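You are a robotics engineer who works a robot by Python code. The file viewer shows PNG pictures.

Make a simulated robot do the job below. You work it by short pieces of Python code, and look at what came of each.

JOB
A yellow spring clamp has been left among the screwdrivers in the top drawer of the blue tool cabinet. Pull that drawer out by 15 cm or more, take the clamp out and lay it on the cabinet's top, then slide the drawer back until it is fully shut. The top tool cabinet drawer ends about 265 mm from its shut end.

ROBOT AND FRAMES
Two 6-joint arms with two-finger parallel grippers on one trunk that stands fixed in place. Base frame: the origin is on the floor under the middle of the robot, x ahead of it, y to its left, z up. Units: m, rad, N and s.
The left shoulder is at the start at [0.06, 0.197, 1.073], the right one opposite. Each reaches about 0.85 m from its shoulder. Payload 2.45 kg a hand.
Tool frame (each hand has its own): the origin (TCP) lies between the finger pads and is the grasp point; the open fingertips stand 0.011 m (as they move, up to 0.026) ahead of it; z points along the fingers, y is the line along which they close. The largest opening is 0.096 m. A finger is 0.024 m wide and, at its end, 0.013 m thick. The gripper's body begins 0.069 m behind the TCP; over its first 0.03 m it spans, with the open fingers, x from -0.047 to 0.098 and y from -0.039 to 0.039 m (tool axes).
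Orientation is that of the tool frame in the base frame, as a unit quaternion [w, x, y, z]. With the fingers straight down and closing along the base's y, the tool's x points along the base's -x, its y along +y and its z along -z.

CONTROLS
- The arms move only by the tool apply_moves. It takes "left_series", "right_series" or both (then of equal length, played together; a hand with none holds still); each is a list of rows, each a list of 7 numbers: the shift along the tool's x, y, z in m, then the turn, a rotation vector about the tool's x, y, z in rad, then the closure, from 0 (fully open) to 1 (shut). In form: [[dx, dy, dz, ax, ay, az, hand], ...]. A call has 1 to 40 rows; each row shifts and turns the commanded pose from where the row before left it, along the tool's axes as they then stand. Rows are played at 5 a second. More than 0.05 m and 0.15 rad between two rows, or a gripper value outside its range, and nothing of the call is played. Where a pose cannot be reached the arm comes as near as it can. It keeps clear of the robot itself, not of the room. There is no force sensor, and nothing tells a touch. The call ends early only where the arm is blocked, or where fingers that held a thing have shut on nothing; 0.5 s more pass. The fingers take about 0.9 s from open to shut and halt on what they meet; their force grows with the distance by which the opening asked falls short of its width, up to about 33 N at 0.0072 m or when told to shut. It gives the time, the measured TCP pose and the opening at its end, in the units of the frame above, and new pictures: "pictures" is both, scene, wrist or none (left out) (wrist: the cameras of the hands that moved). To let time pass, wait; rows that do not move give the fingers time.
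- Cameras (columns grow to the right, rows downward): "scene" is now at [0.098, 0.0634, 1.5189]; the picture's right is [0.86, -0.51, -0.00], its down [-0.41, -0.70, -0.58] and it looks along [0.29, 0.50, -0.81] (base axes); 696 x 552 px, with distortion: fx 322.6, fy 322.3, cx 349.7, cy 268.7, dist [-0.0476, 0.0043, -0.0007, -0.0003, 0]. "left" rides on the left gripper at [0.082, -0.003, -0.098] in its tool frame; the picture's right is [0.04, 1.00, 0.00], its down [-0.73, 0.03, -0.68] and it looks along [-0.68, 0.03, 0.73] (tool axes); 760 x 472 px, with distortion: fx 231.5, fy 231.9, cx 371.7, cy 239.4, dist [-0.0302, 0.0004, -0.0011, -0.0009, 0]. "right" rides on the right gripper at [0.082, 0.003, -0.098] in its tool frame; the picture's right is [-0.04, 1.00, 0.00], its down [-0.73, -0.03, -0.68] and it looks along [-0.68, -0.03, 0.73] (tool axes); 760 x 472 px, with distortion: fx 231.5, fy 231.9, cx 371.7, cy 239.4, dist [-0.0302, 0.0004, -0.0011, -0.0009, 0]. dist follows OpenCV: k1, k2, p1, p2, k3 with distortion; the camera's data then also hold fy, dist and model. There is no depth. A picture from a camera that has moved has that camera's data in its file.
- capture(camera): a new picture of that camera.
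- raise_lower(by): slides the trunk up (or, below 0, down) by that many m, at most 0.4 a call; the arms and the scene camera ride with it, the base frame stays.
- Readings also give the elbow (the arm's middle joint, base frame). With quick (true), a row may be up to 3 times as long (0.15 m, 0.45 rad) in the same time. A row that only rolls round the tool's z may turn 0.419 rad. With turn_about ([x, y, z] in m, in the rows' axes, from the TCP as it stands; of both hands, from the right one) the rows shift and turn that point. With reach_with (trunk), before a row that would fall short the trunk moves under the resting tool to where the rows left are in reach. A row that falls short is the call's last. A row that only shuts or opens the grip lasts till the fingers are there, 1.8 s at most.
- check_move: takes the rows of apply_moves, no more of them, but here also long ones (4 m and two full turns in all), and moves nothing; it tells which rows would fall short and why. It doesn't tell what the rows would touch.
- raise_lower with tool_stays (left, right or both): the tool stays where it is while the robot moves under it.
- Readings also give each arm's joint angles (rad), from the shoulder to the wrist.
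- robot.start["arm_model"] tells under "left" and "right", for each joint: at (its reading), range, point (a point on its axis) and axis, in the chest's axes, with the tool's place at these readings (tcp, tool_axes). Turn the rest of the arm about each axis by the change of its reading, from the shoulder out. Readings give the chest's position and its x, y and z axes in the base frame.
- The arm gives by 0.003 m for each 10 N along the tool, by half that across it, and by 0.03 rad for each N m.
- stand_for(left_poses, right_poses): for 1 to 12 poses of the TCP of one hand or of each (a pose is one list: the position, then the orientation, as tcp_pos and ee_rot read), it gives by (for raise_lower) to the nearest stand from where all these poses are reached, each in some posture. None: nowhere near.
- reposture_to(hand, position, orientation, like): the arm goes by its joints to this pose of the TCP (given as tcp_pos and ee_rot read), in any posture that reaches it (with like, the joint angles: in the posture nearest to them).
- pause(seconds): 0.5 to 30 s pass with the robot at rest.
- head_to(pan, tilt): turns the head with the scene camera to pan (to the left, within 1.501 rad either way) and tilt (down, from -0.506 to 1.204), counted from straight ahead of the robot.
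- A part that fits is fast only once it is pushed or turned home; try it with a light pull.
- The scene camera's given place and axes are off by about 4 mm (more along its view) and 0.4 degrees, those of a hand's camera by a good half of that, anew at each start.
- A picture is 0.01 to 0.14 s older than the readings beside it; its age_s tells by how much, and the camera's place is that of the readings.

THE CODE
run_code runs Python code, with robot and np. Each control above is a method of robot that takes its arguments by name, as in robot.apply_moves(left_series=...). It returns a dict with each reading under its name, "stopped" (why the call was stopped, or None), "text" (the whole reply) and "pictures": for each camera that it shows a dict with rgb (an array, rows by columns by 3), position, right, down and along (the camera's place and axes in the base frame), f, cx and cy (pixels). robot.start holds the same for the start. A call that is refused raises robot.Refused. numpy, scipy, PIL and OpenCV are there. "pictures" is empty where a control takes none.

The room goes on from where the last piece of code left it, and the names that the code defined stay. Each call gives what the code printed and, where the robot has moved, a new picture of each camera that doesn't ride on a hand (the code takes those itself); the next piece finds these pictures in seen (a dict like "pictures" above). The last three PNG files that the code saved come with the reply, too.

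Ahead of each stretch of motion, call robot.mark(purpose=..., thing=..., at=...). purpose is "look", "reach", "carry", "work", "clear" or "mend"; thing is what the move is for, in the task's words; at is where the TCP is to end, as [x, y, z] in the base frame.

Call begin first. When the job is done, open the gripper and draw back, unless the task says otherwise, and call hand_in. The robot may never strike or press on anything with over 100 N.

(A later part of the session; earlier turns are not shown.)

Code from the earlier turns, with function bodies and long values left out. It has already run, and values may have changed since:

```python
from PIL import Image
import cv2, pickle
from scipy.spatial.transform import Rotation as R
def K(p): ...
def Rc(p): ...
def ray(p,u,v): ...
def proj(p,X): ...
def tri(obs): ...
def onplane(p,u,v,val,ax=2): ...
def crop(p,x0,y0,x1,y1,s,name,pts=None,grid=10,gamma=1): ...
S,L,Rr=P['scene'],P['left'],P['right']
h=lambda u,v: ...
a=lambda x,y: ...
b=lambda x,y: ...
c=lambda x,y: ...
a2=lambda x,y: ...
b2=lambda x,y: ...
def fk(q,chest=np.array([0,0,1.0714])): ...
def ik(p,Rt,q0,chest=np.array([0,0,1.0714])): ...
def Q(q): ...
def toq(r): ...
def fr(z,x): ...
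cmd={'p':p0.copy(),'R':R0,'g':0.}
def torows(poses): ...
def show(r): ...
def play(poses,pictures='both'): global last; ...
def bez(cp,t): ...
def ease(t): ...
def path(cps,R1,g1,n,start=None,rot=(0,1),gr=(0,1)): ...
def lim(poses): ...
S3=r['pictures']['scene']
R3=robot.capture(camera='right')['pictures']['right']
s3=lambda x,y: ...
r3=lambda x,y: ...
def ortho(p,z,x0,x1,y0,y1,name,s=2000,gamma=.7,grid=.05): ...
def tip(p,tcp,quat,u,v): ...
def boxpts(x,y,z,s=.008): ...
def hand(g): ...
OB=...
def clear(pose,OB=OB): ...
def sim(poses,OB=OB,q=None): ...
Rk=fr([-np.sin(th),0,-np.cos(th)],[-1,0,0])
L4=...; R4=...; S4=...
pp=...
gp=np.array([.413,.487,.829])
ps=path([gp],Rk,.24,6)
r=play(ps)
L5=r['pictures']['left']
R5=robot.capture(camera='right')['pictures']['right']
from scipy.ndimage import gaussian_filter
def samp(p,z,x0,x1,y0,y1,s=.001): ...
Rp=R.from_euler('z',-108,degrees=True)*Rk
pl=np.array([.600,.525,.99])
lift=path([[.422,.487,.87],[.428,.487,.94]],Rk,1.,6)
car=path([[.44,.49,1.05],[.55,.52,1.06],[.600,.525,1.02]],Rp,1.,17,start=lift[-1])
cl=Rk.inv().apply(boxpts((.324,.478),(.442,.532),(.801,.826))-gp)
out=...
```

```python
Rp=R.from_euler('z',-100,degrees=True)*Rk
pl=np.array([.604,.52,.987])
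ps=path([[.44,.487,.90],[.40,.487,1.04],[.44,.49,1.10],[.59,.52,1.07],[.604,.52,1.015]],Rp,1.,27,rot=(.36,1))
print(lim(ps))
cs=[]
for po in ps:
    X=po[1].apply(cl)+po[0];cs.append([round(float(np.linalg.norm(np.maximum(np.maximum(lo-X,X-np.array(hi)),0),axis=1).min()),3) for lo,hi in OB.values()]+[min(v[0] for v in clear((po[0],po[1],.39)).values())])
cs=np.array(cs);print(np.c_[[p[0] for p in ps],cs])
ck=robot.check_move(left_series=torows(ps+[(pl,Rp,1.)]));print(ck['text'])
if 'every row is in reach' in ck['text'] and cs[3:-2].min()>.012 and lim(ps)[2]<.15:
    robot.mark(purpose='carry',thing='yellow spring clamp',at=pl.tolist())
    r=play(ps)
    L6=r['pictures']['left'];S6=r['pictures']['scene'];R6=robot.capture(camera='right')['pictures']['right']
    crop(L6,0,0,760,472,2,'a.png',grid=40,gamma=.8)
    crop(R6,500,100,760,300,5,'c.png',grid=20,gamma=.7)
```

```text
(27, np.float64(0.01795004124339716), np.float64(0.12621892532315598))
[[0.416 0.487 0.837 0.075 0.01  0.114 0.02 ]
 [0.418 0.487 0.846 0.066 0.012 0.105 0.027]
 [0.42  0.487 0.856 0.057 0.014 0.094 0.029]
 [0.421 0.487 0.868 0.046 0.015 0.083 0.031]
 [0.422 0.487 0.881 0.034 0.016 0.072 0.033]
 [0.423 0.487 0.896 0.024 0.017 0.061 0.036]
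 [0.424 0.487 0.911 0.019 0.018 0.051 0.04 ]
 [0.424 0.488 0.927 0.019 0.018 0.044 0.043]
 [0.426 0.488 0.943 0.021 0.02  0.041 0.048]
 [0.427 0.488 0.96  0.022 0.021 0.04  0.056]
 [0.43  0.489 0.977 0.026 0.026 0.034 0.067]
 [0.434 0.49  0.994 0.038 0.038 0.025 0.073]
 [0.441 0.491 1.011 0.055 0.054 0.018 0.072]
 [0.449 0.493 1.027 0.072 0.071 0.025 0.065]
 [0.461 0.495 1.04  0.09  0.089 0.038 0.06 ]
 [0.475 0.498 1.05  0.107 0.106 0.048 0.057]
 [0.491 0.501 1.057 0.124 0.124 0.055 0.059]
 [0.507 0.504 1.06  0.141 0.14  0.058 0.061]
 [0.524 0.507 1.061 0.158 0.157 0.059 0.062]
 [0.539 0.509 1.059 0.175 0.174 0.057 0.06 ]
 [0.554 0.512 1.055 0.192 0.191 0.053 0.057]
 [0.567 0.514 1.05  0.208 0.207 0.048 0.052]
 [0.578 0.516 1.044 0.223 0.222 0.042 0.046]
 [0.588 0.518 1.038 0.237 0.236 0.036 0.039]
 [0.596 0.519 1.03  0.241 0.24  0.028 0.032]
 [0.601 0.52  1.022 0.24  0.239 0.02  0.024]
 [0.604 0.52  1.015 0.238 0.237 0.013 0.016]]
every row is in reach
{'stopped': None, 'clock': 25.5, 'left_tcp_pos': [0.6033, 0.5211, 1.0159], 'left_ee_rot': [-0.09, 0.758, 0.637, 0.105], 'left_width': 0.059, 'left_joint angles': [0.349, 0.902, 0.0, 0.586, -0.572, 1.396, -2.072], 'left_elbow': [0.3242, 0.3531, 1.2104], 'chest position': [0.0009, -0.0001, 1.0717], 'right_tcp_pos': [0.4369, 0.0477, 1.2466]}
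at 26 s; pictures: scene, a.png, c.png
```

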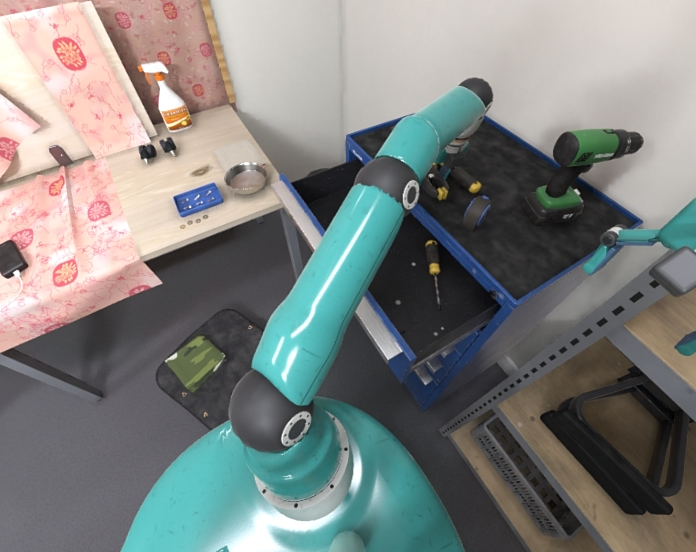

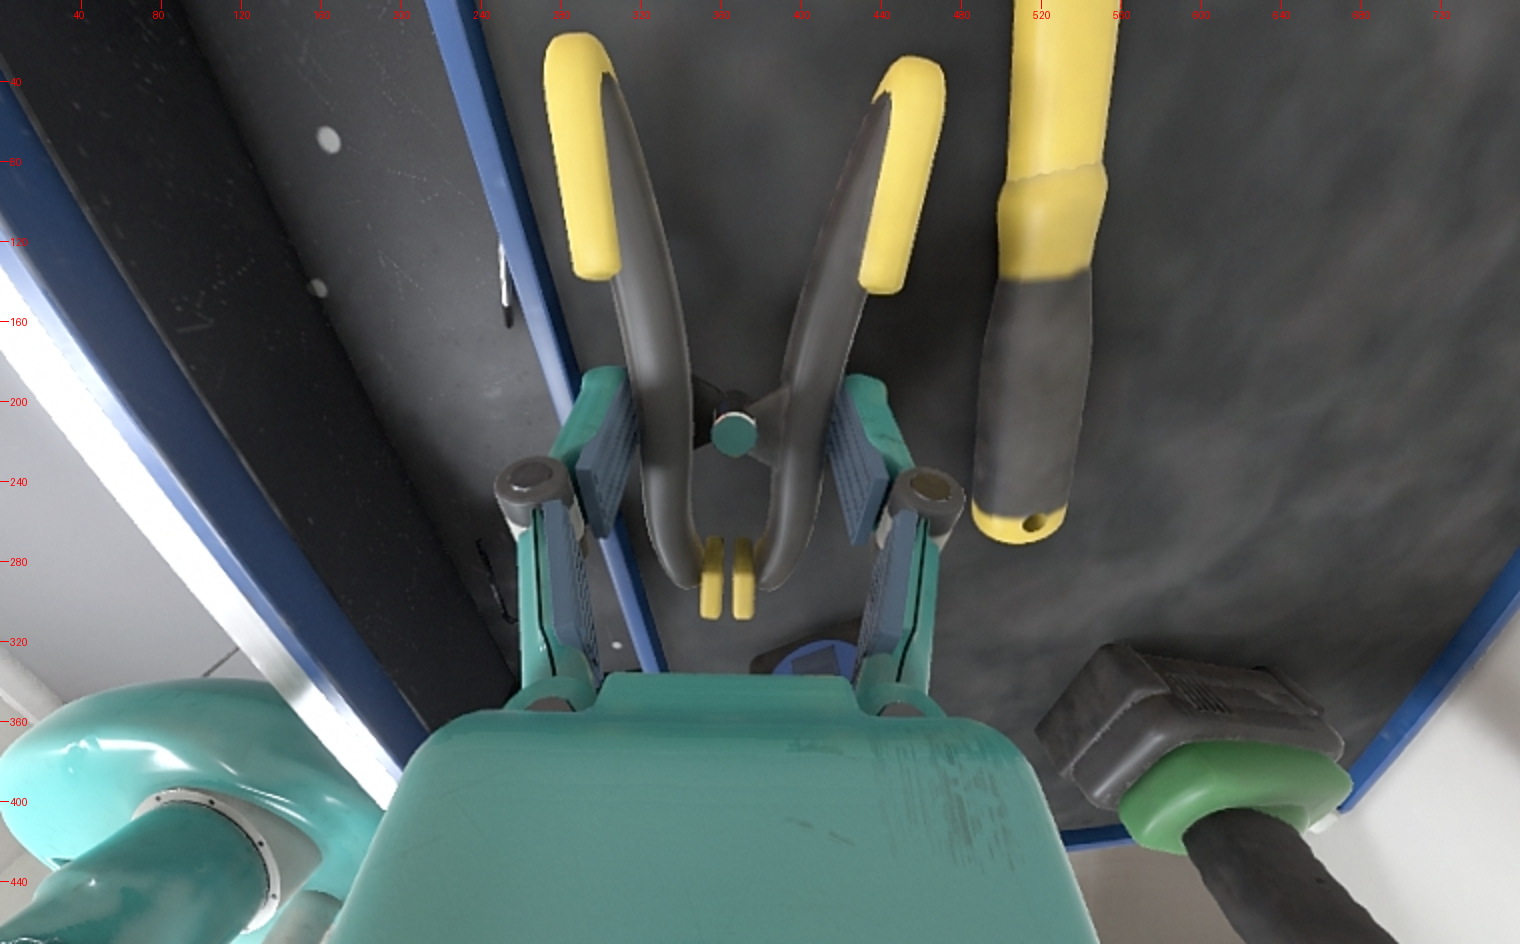

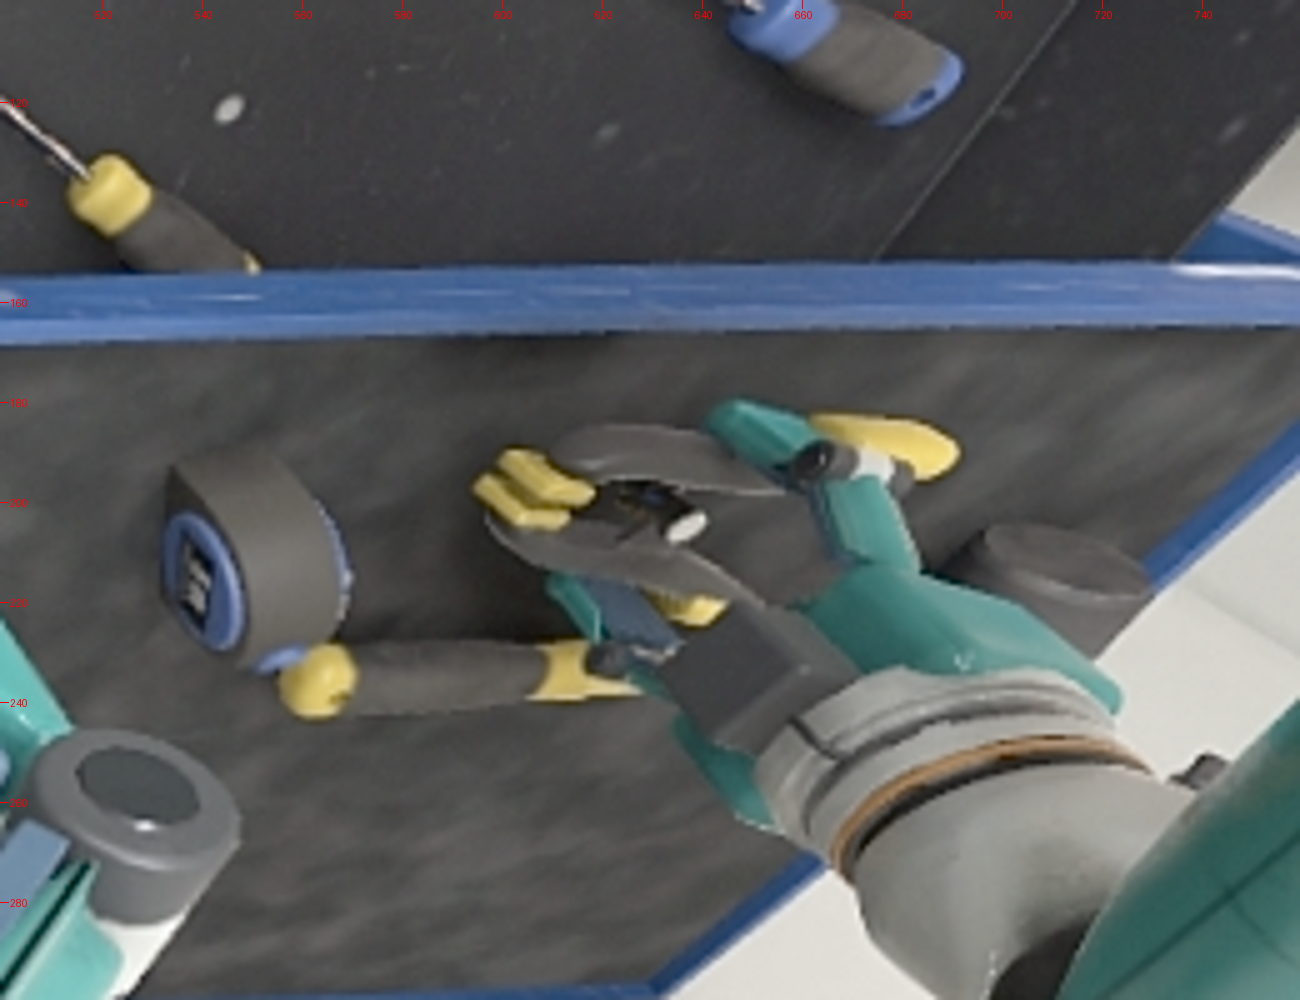

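```python
zz=[]
for nm,(A,B) in {'LR':(L6,R3),'LS':(L6,S3),'SR':(S3,R3)}.items():
    zs=np.arange(.945,.975,.001);sc=[(samp(A,z,.76,.9,.46,.62)*samp(B,z,.76,.9,.46,.62)).mean() for z in zs];print(nm,zs[np.argmax(sc)],max(sc));zz.append(zs[np.argmax(sc)])
pl=np.array([.606,.52,.9865])
ps=path([pl],Rp,1.,4)
r=play(ps)
L7=r['pictures']['left'];R7=robot.capture(camera='right')['pictures']['right']
crop(L7,0,0,760,472,2,'a.png',grid=40,gamma=.8)
crop(R7,500,100,760,300,5,'c.png',grid=20,gamma=.7)
```

```text
LR 0.955 0.066231534
LS 0.959 0.23458774
SR 0.951 0.36468714
{'stopped': None, 'clock': 26.7, 'left_tcp_pos': [0.6065, 0.5206, 0.9918], 'left_ee_rot': [-0.091, 0.757, 0.639, 0.107], 'left_width': 0.059, 'left_joint angles': [0.361, 0.92, 0.0, 0.634, -0.578, 1.332, -2.044], 'left_elbow': [0.3276, 0.3558, 1.2015], 'chest position': [0.0001, -0.0005, 1.0718], 'right_tcp_pos': [0.4362, 0.0473, 1.2465]}
at 27 s; pictures: scene, a.png, c.png
```

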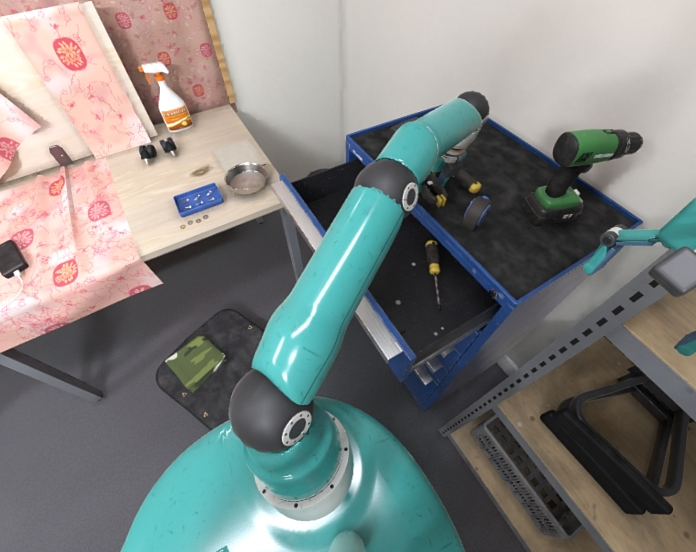

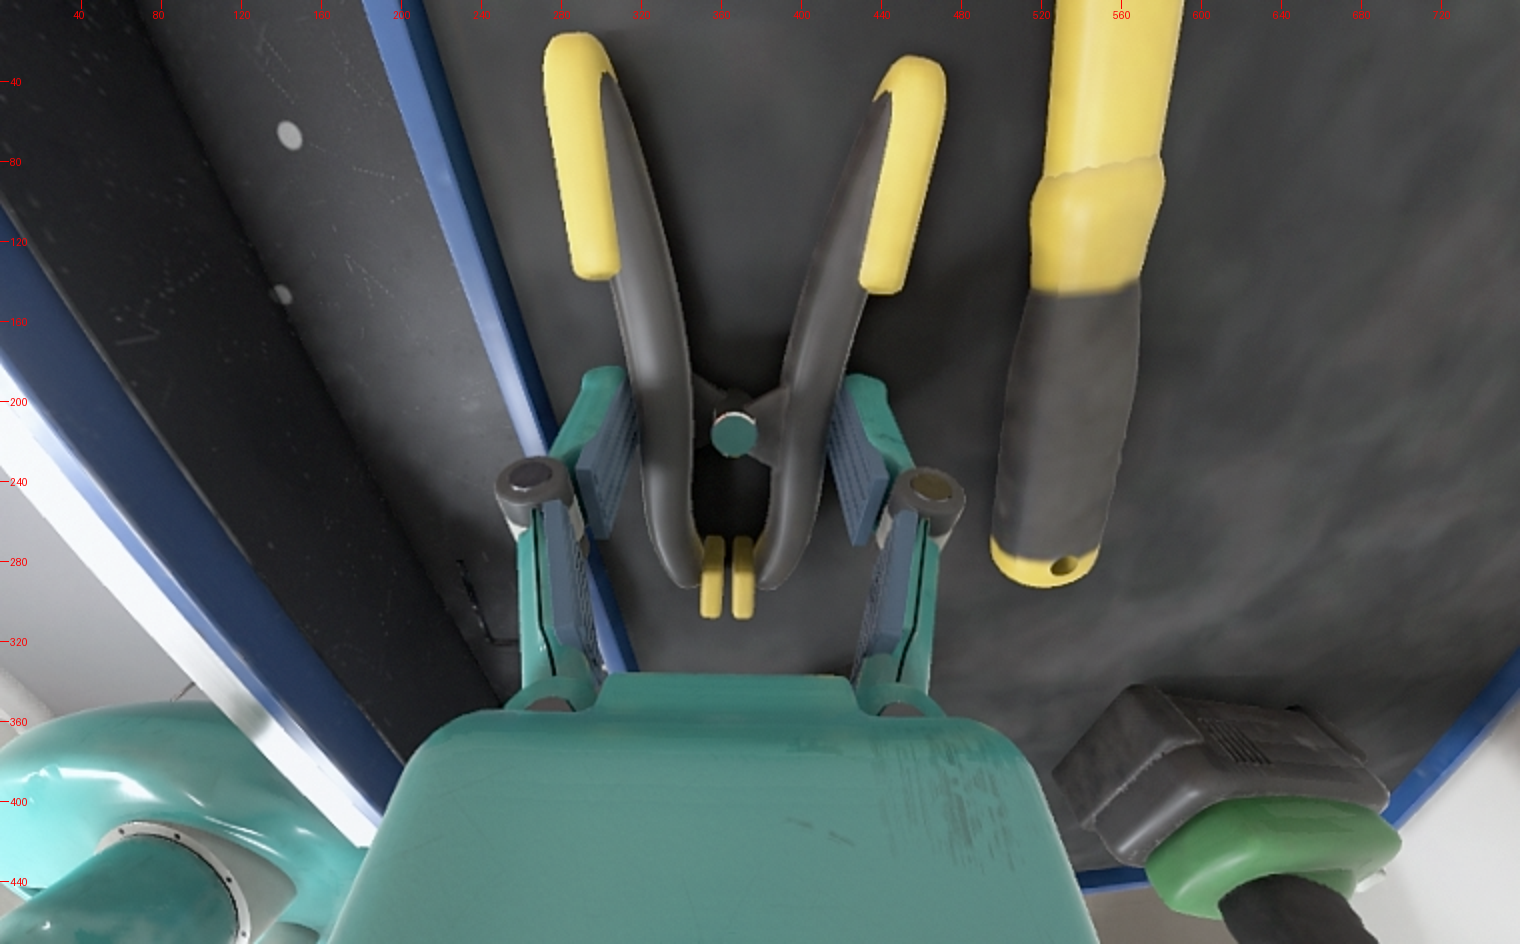

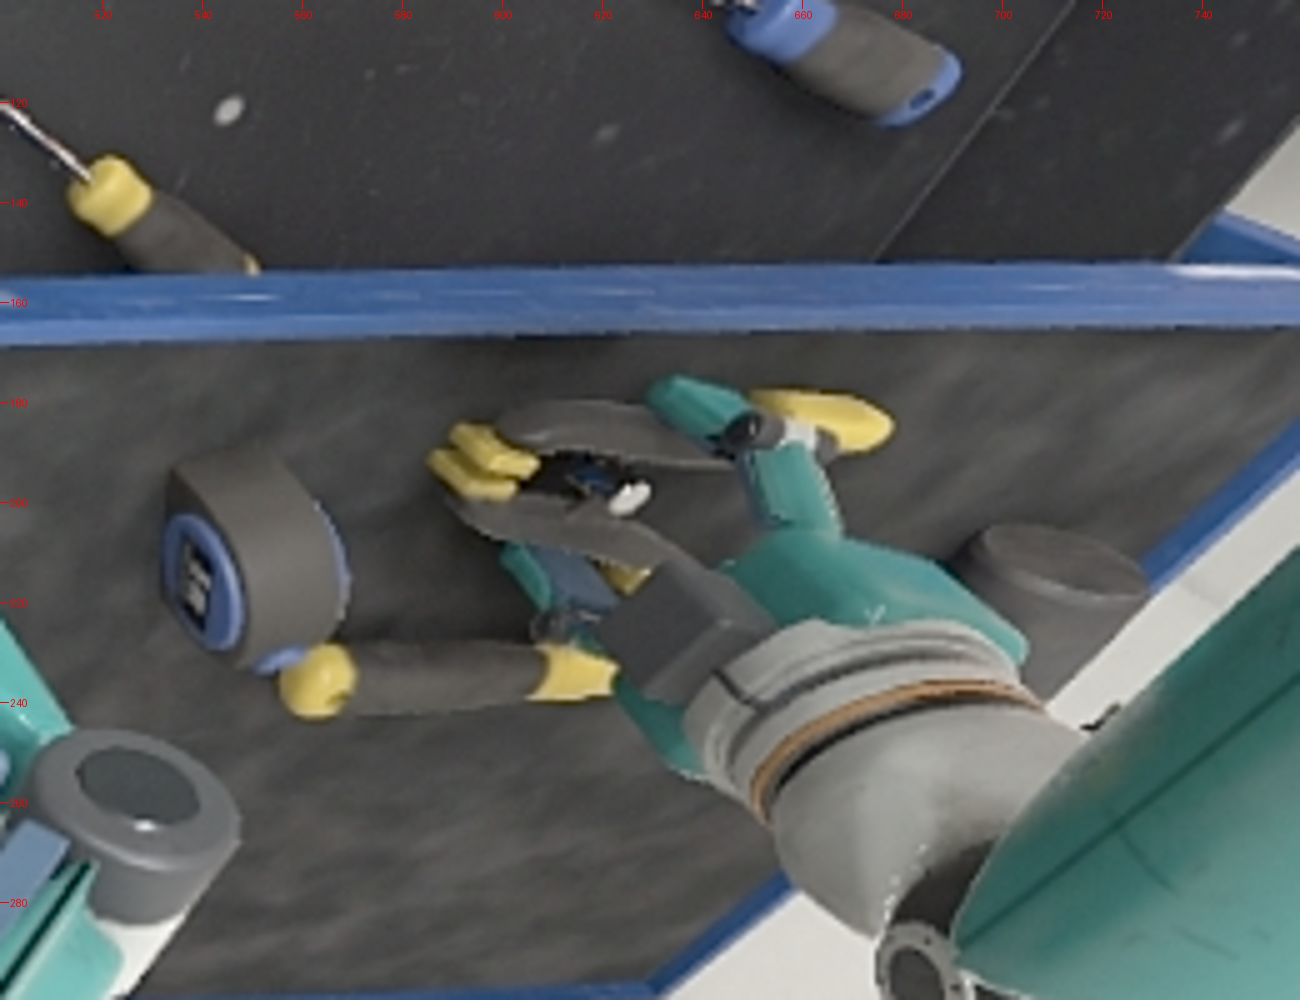

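```python
qn=np.array(last['left_joint angles'])
res=[]
for tx in [20,30,40]:
  for ty in [-10,0,15]:
    for yaw in [-100,-60,-30,0]:
        z=np.array([np.tan(np.radians(tx)),np.tan(np.radians(ty)),-1]);Rq=fr(z,R.from_euler('z',yaw,degrees=True).apply([-1,0,0]))
        a_=path([[.6,.52,1.09],[.22,.5,1.12],[.22,.495,.94]],Rq,1.,16,start=(np.array([.606,.52,.991]),Rp,.2),rot=(.1,1))
        a_+=path([[.48,.495,.94]],Rq,1.,6,start=a_[-1])
        q=qn;qs=[q]
        for po in a_: q,e=ik(po[0],po[1],q);qs.append(q)
        qs=np.array(qs)
        print(tx,ty,yaw,'rot',round((Rp.inv()*Rq).magnitude(),2),'minq6',qs[:,5].min().round(2),'q7',qs[:,6].min().round(2),'travel',np.abs(np.diff(qs,axis=0)).sum().round(2),qs[16],qs[-1])
```

```text
20 -10 -100 rot 0.53 minq6 0.63 q7 -3.43 travel 9.7 [ 1.282  0.061  0.     2.18   0.452  0.684 -3.43 ] [ 0.696  0.464 -0.     1.59   0.137  0.718 -2.608]
20 -10 -60 rot 0.88 minq6 0.63 q7 -2.75 travel 9.18 [ 1.282  0.061  0.     2.18   0.452  0.685 -2.748] [ 0.696  0.464  0.     1.59   0.137  0.718 -1.926]
20 -10 -30 rot 1.36 minq6 0.63 q7 -2.19 travel 8.99 [ 1.282  0.061 -0.     2.18   0.452  0.685 -2.194] [ 0.696  0.464 -0.     1.59   0.137  0.718 -1.373]
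20 -10 0 rot 1.88 minq6 0.63 q7 -2.05 travel 9.0 [ 1.282  0.061  0.     2.18   0.452  0.685 -1.635] [ 0.696  0.464 -0.     1.59   0.137  0.718 -0.813]
20 0 -100 rot 0.41 minq6 0.4 q7 -3.47 travel 10.92 [ 1.248 -0.014  0.     2.31   0.521  0.462 -3.47 ] [ 0.635  0.413 -0.     1.711 -0.112  0.534 -2.35 ]
20 0 -60 rot 0.82 minq6 0.4 q7 -2.81 travel 10.51 [ 1.248 -0.014  0.     2.31   0.521  0.462 -2.809] [ 0.635  0.413 -0.     1.711 -0.112  0.534 -1.689]
20 0 -30 rot 1.3 minq6 0.4 q7 -2.29 travel 10.36 [ 1.248 -0.014  0.     2.31   0.521  0.462 -2.286] [ 0.635  0.413 -0.     1.711 -0.112  0.534 -1.166]
20 0 0 rot 1.83 minq6 0.4 q7 -2.05 travel 10.38 [ 1.249 -0.014 -0.     2.31   0.521  0.462 -1.735] [ 0.635  0.413  0.     1.711 -0.112  0.534 -0.615]
20 15 -100 rot 0.3 minq6 0.05 q7 -3.98 travel 16.04 [ 1.169 -0.088 -0.     2.497  1.084  0.106 -3.98 ] [ 0.534  0.382 -0.     1.859 -0.858  0.404 -1.578]
20 15 -60 rot 0.8 minq6 0.05 q7 -3.32 travel 15.79 [ 1.169 -0.088 -0.     2.497  1.083  0.106 -3.317] [ 0.534  0.382 -0.     1.859 -0.858  0.404 -0.917]
20 15 -30 rot 1.26 minq6 0.05 q7 -2.84 travel 15.75 [ 1.169 -0.088  0.     2.497  1.082  0.106 -2.836] [ 0.534  0.382  0.     1.859 -0.858  0.404 -0.437]
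20 15 0 rot 1.76 minq6 0.05 q7 -2.32 travel 15.79 [ 1.17  -0.088 -0.     2.497  1.083  0.106 -2.324] [ 0.534  0.382  0.     1.859 -0.858  0.404  0.075]
30 -10 -100 rot 0.64 minq6 0.53 q7 -3.81 travel 10.59 [ 1.397  0.075 -0.     2.229  0.765  0.727 -3.809] [ 0.753  0.416 -0.     1.729  0.453  0.546 -2.945]
30 -10 -60 rot 0.93 minq6 0.53 q7 -3.17 travel 10.05 [ 1.397  0.075 -0.     2.228  0.765  0.727 -3.171] [ 0.753  0.416  0.     1.729  0.453  0.546 -2.307]
30 -10 -30 rot 1.39 minq6 0.53 q7 -2.61 travel 9.74 [ 1.397  0.075  0.     2.228  0.765  0.727 -2.607] [ 0.753  0.416  0.     1.729  0.453  0.546 -1.742]
30 -10 0 rot 1.94 minq6 0.53 q7 -2.05 travel 9.59 [ 1.398  0.075 -0.     2.228  0.765  0.727 -2.   ] [ 0.754  0.416 -0.     1.729  0.453  0.546 -1.136]
30 0 -100 rot 0.55 minq6 0.31 q7 -3.98 travel 12.18 [ 1.381  0.007 -0.     2.351  0.966  0.557 -3.982] [ 0.697  0.37  -0.     1.841  0.292  0.329 -2.762]
30 0 -60 rot 0.89 minq6 0.31 q7 -3.37 travel 11.72 [ 1.381  0.007  0.     2.351  0.965  0.557 -3.367] [ 0.697  0.37  -0.     1.841  0.292  0.329 -2.147]
30 0 -30 rot 1.33 minq6 0.31 q7 -2.85 travel 11.46 [ 1.381  0.007  0.     2.351  0.965  0.557 -2.848] [ 0.698  0.37  -0.     1.841  0.292  0.33  -1.628]
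30 0 0 rot 1.88 minq6 0.31 q7 -2.26 travel 11.3 [ 1.381  0.007 -0.     2.351  0.965  0.557 -2.26 ] [ 0.698  0.37  -0.     1.841  0.293  0.33  -1.04 ]
30 15 -100 rot 0.48 minq6 0.05 q7 -7.54 travel 18.86 [ 1.329 -0.061  0.     2.529  1.643  0.361 -4.608] [ 0.601  0.342 -0.     1.977  5.111  0.151 -7.535]
30 15 -60 rot 0.87 minq6 0.05 q7 -6.93 travel 18.5 [ 1.329 -0.061  0.     2.529  1.642  0.361 -4.   ] [ 0.601  0.342 -0.     1.976  5.112  0.151 -6.929]
30 15 -30 rot 1.28 minq6 0.05 q7 -6.47 travel 18.31 [ 1.33  -0.061 -0.     2.529  1.642  0.361 -3.54 ] [ 0.601  0.342  0.     1.976  5.112  0.151 -6.47 ]
30 15 0 rot 1.79 minq6 0.05 q7 -5.94 travel 18.14 [ 1.33  -0.061  0.     2.529  1.642  0.361 -3.007] [ 0.601  0.342 -0.     1.976  5.113  0.151 -5.937]
40 -10 -100 rot 0.77 minq6 0.47 q7 -4.12 travel 11.33 [ 1.505  0.117 -0.     2.267  1.01   0.833 -4.124] [ 0.813  0.395 -0.     1.849  0.959  0.469 -3.475]
40 -10 -60 rot 1.0 minq6 0.47 q7 -3.55 travel 10.66 [ 1.505  0.117  0.     2.267  1.01   0.833 -3.551] [ 0.813  0.395  0.     1.849  0.958  0.469 -2.902]
40 -10 -30 rot 1.42 minq6 0.47 q7 -2.98 travel 10.14 [ 1.505  0.117  0.     2.267  1.01   0.833 -2.985] [ 0.813  0.395  0.     1.849  0.958  0.469 -2.336]
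40 -10 0 rot 2.01 minq6 0.47 q7 -2.31 travel 9.79 [ 1.505  0.118 -0.     2.267  1.01   0.833 -2.307] [ 0.814  0.395  0.     1.849  0.958  0.469 -1.659]
40 0 -100 rot 0.71 minq6 0.28 q7 -4.31 travel 12.29 [ 1.503  0.064  0.     2.377  1.217  0.726 -4.306] [ 0.765  0.357  0.     1.948  1.192  0.279 -3.677]
40 0 -60 rot 0.97 minq6 0.28 q7 -3.76 travel 11.72 [ 1.503  0.064  0.     2.377  1.217  0.727 -3.755] [ 0.765  0.357 -0.     1.948  1.191  0.279 -3.126]
40 0 -30 rot 1.37 minq6 0.28 q7 -3.25 travel 11.25 [ 1.503  0.064 -0.     2.377  1.217  0.727 -3.246] [ 0.765  0.357  0.     1.948  1.191  0.279 -2.618]
40 0 0 rot 1.93 minq6 0.28 q7 -2.6 travel 10.85 [ 1.503  0.064 -0.     2.377  1.217  0.727 -2.601] [ 0.765  0.357  0.     1.948  1.191  0.279 -1.972]
40 15 -100 rot 0.66 minq6 0.15 q7 -5.24 travel 14.61 [ 1.478  0.008  0.     2.539  1.673  0.629 -4.718] [ 0.678  0.332  0.     2.071  2.818  0.149 -5.244]
40 15 -60 rot 0.96 minq6 0.15 q7 -4.71 travel 14.12 [ 1.478  0.008 -0.     2.538  1.673  0.629 -4.18 ] [ 0.678  0.332  0.     2.071  2.818  0.149 -4.706]
40 15 -30 rot 1.32 minq6 0.15 q7 -4.27 travel 13.78 [ 1.478  0.008 -0.     2.538  1.673  0.629 -3.743] [ 0.678  0.332 -0.     2.071  2.817  0.149 -4.269]
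40 15 0 rot 1.83 minq6 0.15 q7 -3.7 travel 13.37 [ 1.478  0.008 -0.     2.538  1.672  0.629 -3.174] [ 0.678  0.332 -0.     2.071  2.816  0.149 -3.699]
at 27 s; pictures: none, as the robot has not moved
```

```python
Rq=fr([np.tan(np.radians(25)),np.tan(np.radians(-10)),-1],[-1,0,0])
rel=[(np.array([.606,.52,.9905]),Rp,.39),(np.array([.606,.52,.9905]),Rp,.2)]
rel+=path([[.604,.519,1.02],[.596,.518,1.04]],Rp,.2,3,start=rel[-1])
go=path([[.56,.515,1.10],[.22,.5,1.10],[.19,.5,.97],[.222,.5,.9365]],Rq,1.,19,start=rel[-1],rot=(0,.92),gr=(.1,.7))
print(lim(rel+go));q=sim(rel+go)
ck=robot.check_move(left_series=torows(rel+go+path([[.48,.5,.9365]],Rq,1.,10,start=go[-1])));print(ck['text'])
if 'every row is in reach' in ck['text'] and lim(rel+go)[2]<.15 and min(min(v[0] for v in clear(po).values()) for po in go)>.012:
    robot.mark(purpose='clear',thing='yellow spring clamp',at=rel[-1][0].tolist())
    r=play(rel);L8=r['pictures']['left']
    crop(L8,0,0,760,472,2,'a.png',grid=40,gamma=.8)
    if not r['stopped'] and r['left_width']>.072:
        robot.mark(purpose='reach',thing='top drawer handle',at=go[-1][0].tolist())
        r=play(go);L9=r['pictures']['left'];S9=r['pictures']['scene']
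        crop(L9,0,0,760,472,2,'b.png',grid=40,gamma=.8)
        crop(S9,260,100,540,400,4,'c.png',grid=20,gamma=.8)
```

```text
(24, np.float64(0.030372247063812068), np.float64(0.1365730803843595))
[0.606 0.52  0.991] 0.39 [ 0.36   0.92   0.     0.642 -0.579  1.325 -2.043] 0.0 {'front': (0.241, 'link'), 'face': (0.24, 'link'), 'cab': (0.0, 'fing')}
[0.606 0.52  0.991] 0.2 [ 0.36   0.92   0.     0.642 -0.579  1.325 -2.043] 0.0 {'front': (0.234, 'link'), 'face': (0.233, 'link'), 'cab': (0.0, 'fing')}
[0.605 0.519 1.005] 0.2 [ 0.352  0.911 -0.     0.612 -0.575  1.362 -2.058] 0.0 {'front': (0.238, 'link'), 'face': (0.237, 'link'), 'cab': (0.012, 'fing')}
[0.601 0.519 1.026] 0.2 [ 0.342  0.89   0.     0.587 -0.573  1.406 -2.075] 0.0 {'front': (0.242, 'link'), 'face': (0.242, 'fing'), 'cab': (0.032, 'fing')}
[0.596 0.518 1.04 ] 0.2 [ 0.335  0.865 -0.     0.591 -0.573  1.428 -2.081] 0.0 {'front': (0.243, 'fing'), 'face': (0.242, 'fing'), 'cab': (0.046, 'fing')}
[0.586 0.517 1.05 ] 0.2 [ 0.34   0.82   0.     0.636 -0.552  1.434 -2.029] 0.0 {'front': (0.237, 'fing'), 'face': (0.236, 'fing'), 'cab': (0.056, 'fing')}
[0.571 0.516 1.058] 0.2 [ 0.352  0.748  0.     0.738 -0.526  1.414 -1.954] 0.0 {'front': (0.227, 'fing'), 'face': (0.226, 'fing'), 'cab': (0.064, 'fing')}
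[0.552 0.515 1.065] 0.22 [ 0.37   0.665 -0.     0.859 -0.495  1.383 -1.87 ] 0.0 {'front': (0.214, 'fing'), 'face': (0.213, 'fing'), 'cab': (0.071, 'fing')}
[0.529 0.514 1.069] 0.28 [ 0.395  0.578 -0.     0.985 -0.457  1.345 -1.784] 0.0 {'front': (0.2, 'fing'), 'face': (0.199, 'fing'), 'cab': (0.077, 'fing')}
[0.504 0.513 1.073] 0.36 [ 0.427  0.49   0.     1.112 -0.414  1.303 -1.701] 0.0 {'front': (0.183, 'fing'), 'face': (0.182, 'fing'), 'cab': (0.079, 'fing')}
[0.477 0.512 1.074] 0.43 [ 0.468  0.403 -0.     1.235 -0.365  1.258 -1.624] 0.0 {'front': (0.165, 'fing'), 'face': (0.164, 'fing'), 'cab': (0.082, 'fing')}
[0.448 0.511 1.074] 0.52 [ 0.517  0.318 -0.     1.356 -0.309  1.209 -1.556] 0.0 {'front': (0.148, 'fing'), 'face': (0.147, 'fing'), 'cab': (0.091, 'fing')}
[0.419 0.509 1.073] 0.6 [ 0.577  0.235 -0.     1.472 -0.247  1.158 -1.502] 0.0 {'front': (0.131, 'fing'), 'face': (0.131, 'fing'), 'cab': (0.109, 'fing')}
[0.389 0.508 1.069] 0.69 [ 0.648  0.158 -0.     1.583 -0.176  1.106 -1.465] 0.0 {'front': (0.115, 'fing'), 'face': (0.115, 'fing'), 'cab': (0.133, 'fing')}
[0.359 0.507 1.064] 0.78 [ 0.731  0.088 -0.     1.687 -0.098  1.055 -1.448] 0.0 {'front': (0.102, 'fing'), 'face': (0.102, 'fing'), 'cab': (0.159, 'fing')}
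[0.33  0.505 1.056] 0.86 [ 0.825  0.028  0.     1.784 -0.01   1.007 -1.453] 0.0 {'front': (0.093, 'fing'), 'face': (0.093, 'fing'), 'cab': (0.186, 'fing')}
[0.302 0.504 1.047] 0.95 [ 0.927 -0.019 -0.     1.873  0.086  0.964 -1.48 ] 0.0 {'front': (0.083, 'fing'), 'face': (0.083, 'fing'), 'cab': (0.212, 'fing')}
[0.276 0.503 1.035] 1.0 [ 1.035 -0.05   0.     1.953  0.187  0.926 -1.526] 0.0 {'front': (0.071, 'fing'), 'face': (0.074, 'fing'), 'cab': (0.236, 'fing')}
[0.253 0.502 1.02 ] 1.0 [ 1.141 -0.063  0.     2.024  0.289  0.893 -1.585] 0.0 {'front': (0.057, 'fing'), 'face': (0.068, 'fing'), 'cab': (0.257, 'fing')}
[0.234 0.501 1.004] 1.0 [ 1.238 -0.056 -0.     2.084  0.389  0.86  -1.648] 0.0 {'front': (0.048, 'fing'), 'face': (0.063, 'fing'), 'cab': (0.276, 'fing')}
[0.22  0.501 0.985] 1.0 [ 1.314 -0.031 -0.     2.133  0.484  0.825 -1.707] 0.0 {'front': (0.037, 'fing'), 'face': (0.063, 'fing'), 'cab': (0.289, 'fing')}
[0.214 0.5   0.966] 1.0 [ 1.357  0.008  0.     2.168  0.559  0.782 -1.761] 0.0 {'front': (0.031, 'fing'), 'face': (0.063, 'fing'), 'cab': (0.296, 'fing')}
[0.215 0.5   0.949] 1.0 [ 1.358  0.05  -0.     2.183  0.592  0.734 -1.807] 0.0 {'front': (0.028, 'fing'), 'face': (0.061, 'fing'), 'cab': (0.295, 'fing')}
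[0.222 0.5   0.936] 1.0 [ 1.338  0.084 -0.     2.187  0.615  0.694 -1.821] 0.0 {'front': (0.021, 'fing'), 'face': (0.054, 'fing'), 'cab': (0.289, 'fing')}
every row is in reach
{'stopped': None, 'clock': 28.3, 'left_tcp_pos': [0.5961, 0.5204, 1.0414], 'left_ee_rot': [-0.089, 0.759, 0.635, 0.108], 'left_width': 0.0772, 'left_joint angles': [0.337, 0.855, 0.0, 0.599, -0.572, 1.426, -2.084], 'left_elbow': [0.3217, 0.3495, 1.222], 'chest position': [0.0007, -0.0002, 1.0717], 'right_tcp_pos': [0.4369, 0.0488, 1.2463]}
{'stopped': None, 'clock': 32.6, 'left_tcp_pos': [0.2202, 0.4998, 0.938], 'left_ee_rot': [0.213, -0.018, 0.973, -0.086], 'left_width': 0.0, 'left_joint angles': [1.347, 0.079, 0.0, 2.187, 0.614, 0.703, -1.827], 'left_elbow': [0.0724, 0.367, 1.3626], 'chest position': [0.0004, -0.0003, 1.0717], 'right_tcp_pos': [0.4365, 0.0487, 1.2465]}
at 33 s; pictures: scene, a.png, b.png, c.png
```

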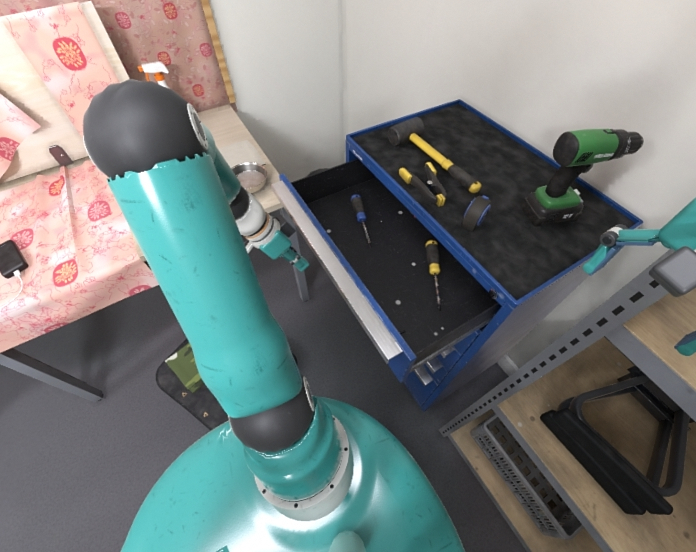

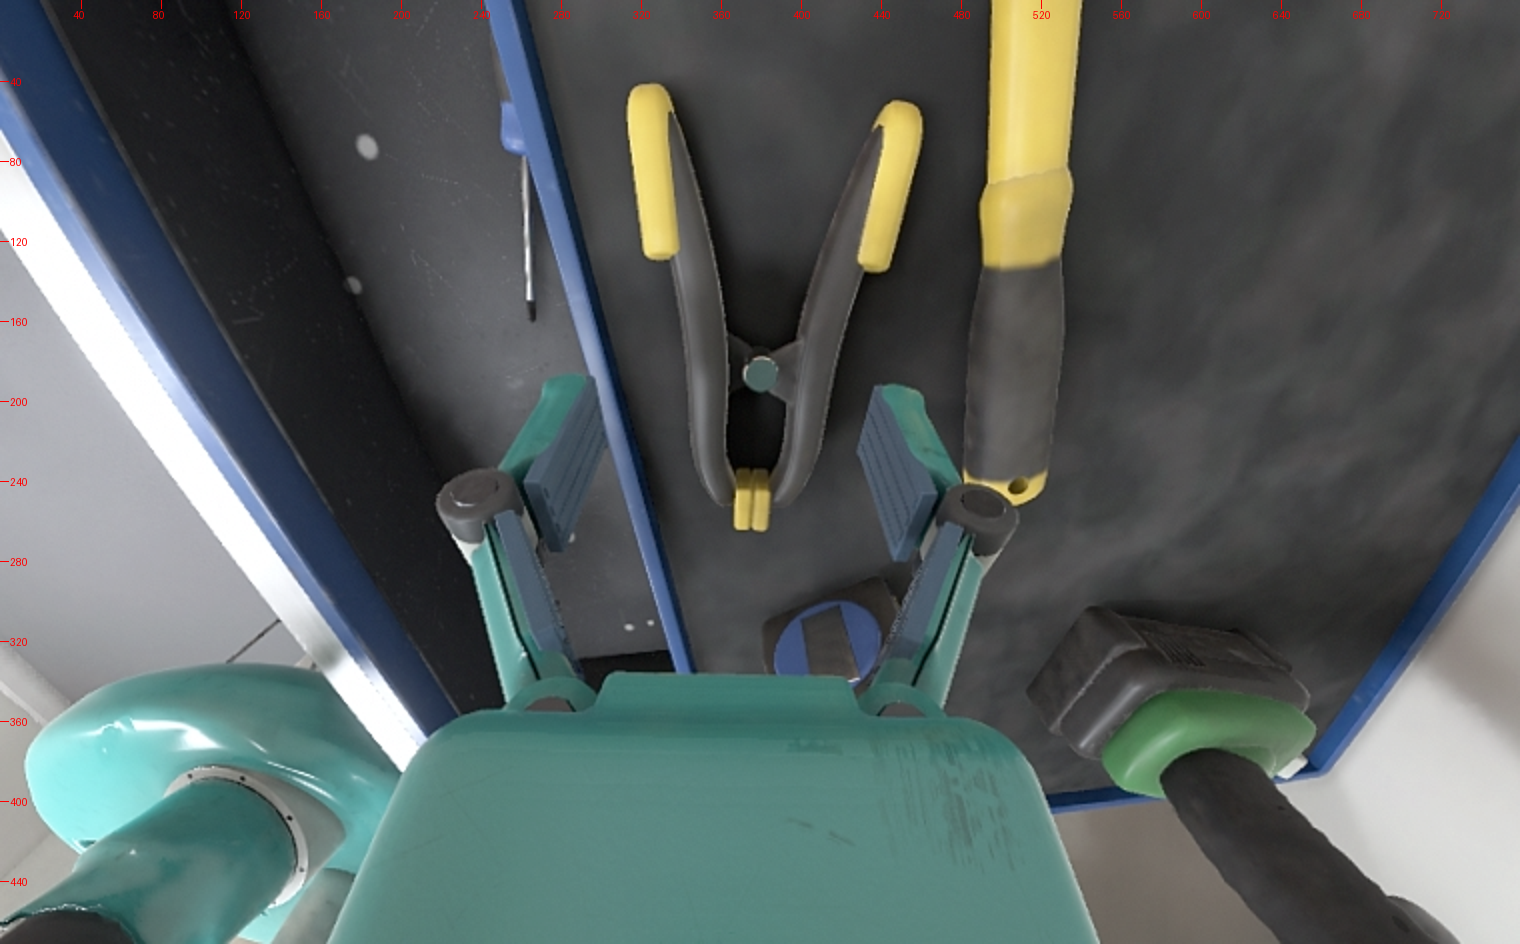

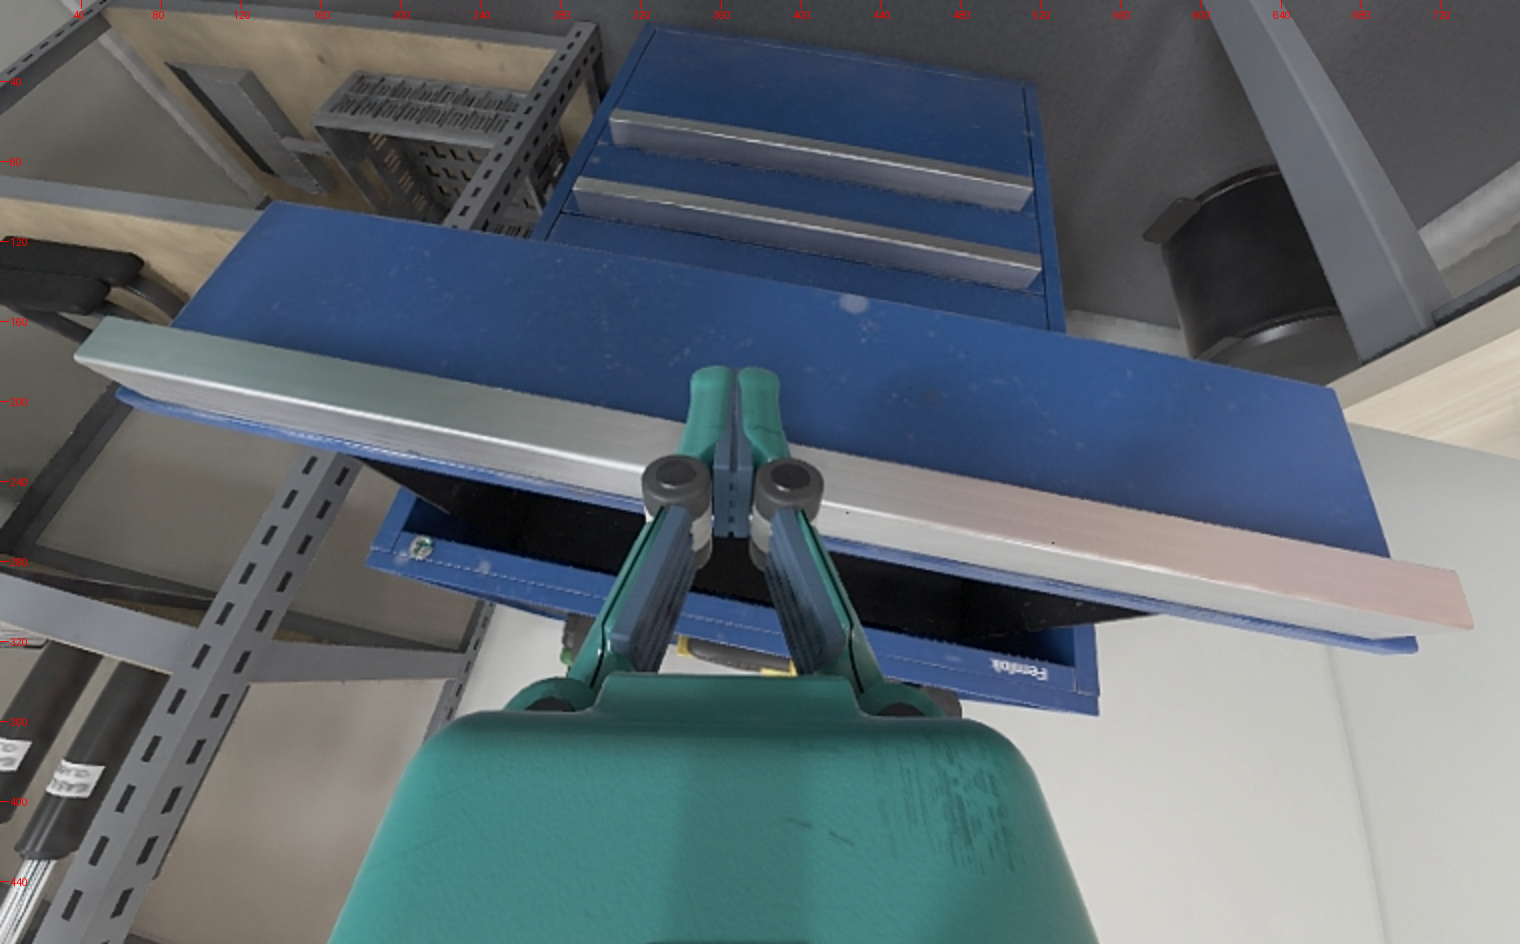

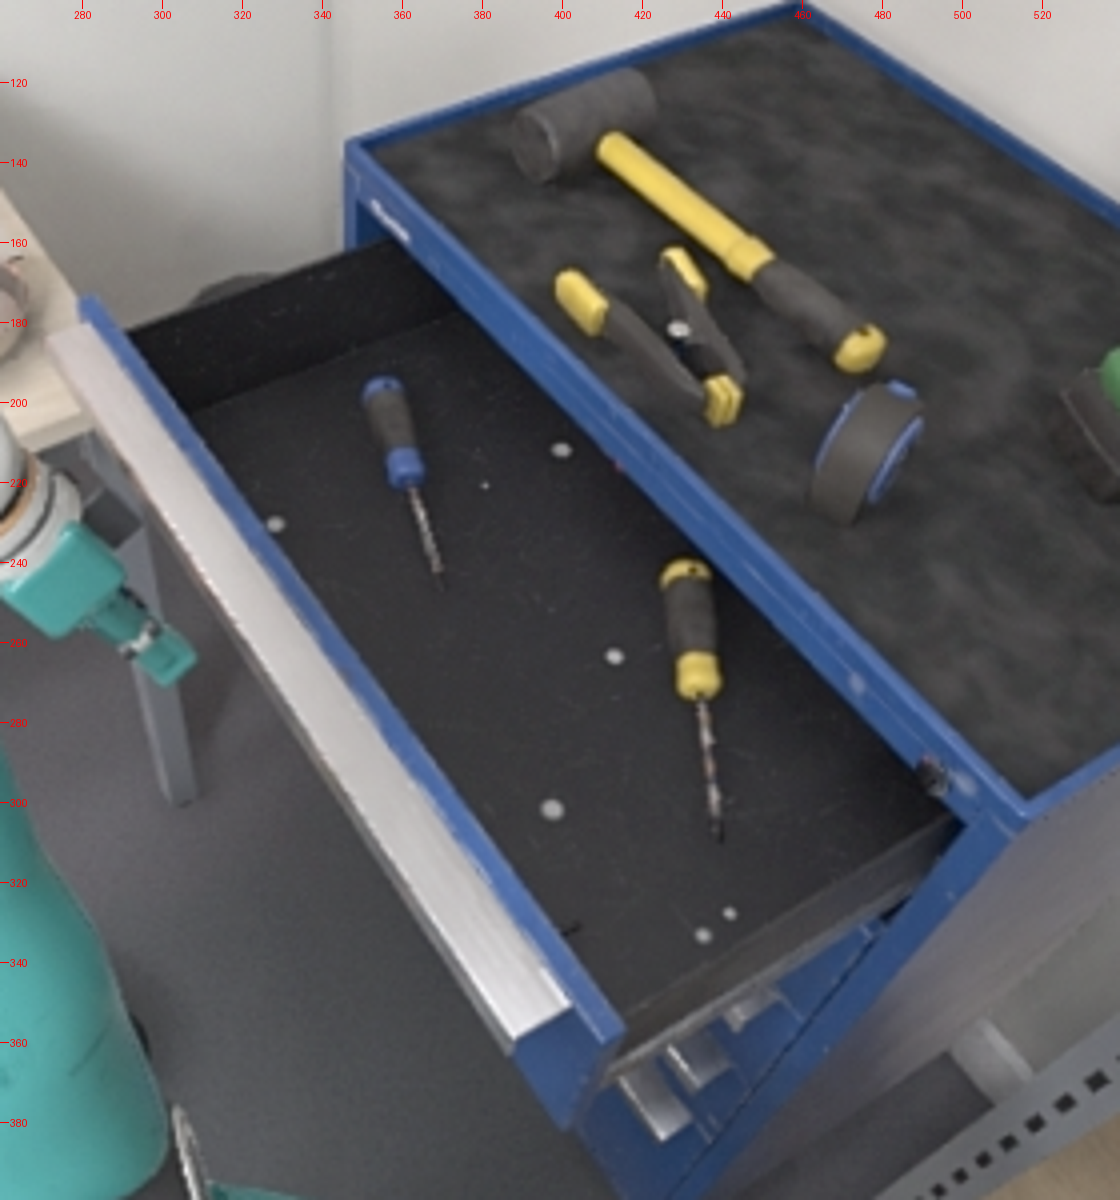

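```python
print([onplane(L9,*h(u,v),.266,0) for u,v in [(620,410),(612,463),(860,456),(853,509)]], Rq.apply([[-.012,.011,.026],[-.012,-.011,.026]]))
pa=cmd['p'].copy();pb=np.array([.480,.5,.9355]);n=17
ps=[(pa+(pb-pa)*(3*t*t-2*t**3),Rq,1.) for t in np.arange(1,n+1)/n]
print(clear(ps[-1])['cab'])
robot.mark(purpose='work',thing='slide the top drawer shut',at=pb.tolist())
r=play(ps)
L10=r['pictures']['left'];S10=r['pictures']['scene'];R10=robot.capture(camera='right')['pictures']['right']
crop(L10,0,0,760,472,2,'a.png',grid=40,gamma=.8)
def cmp(A,B,box,s,name):
    crop(A,*box,s,'/tmp/x1.jpg');crop(B,*box,s,'/tmp/x2.jpg')
    Image.fromarray(np.hstack([np.array(Image.open('/tmp/x1.jpg')),np.array(Image.open('/tmp/x2.jpg'))])).save(name)
cmp(S,S10,(445,270,525,350),9,'b.png');cmp(Rr,R10,(420,100,500,180),9,'c.png')
```

```text
[array([0.266, 0.446, 0.905]), array([0.266, 0.449, 0.928]), array([0.266, 0.541, 0.906]), array([0.266, 0.541, 0.928])] [[ 0.022  0.008 -0.02 ]
 [ 0.022 -0.014 -0.016]]
(0.034, 'fing')
{'stopped': None, 'clock': 36.2, 'left_tcp_pos': [0.4797, 0.5015, 0.9372], 'left_ee_rot': [0.212, -0.019, 0.973, -0.085], 'left_width': 0.0, 'left_joint angles': [0.737, 0.443, 0.0, 1.649, 0.278, 0.634, -0.965], 'left_elbow': [0.1908, 0.405, 1.3059], 'chest position': [0.0006, -0.0001, 1.0717], 'right_tcp_pos': [0.4367, 0.0489, 1.2464]}
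at 36 s; pictures: scene, a.png, b.png, c.png
```

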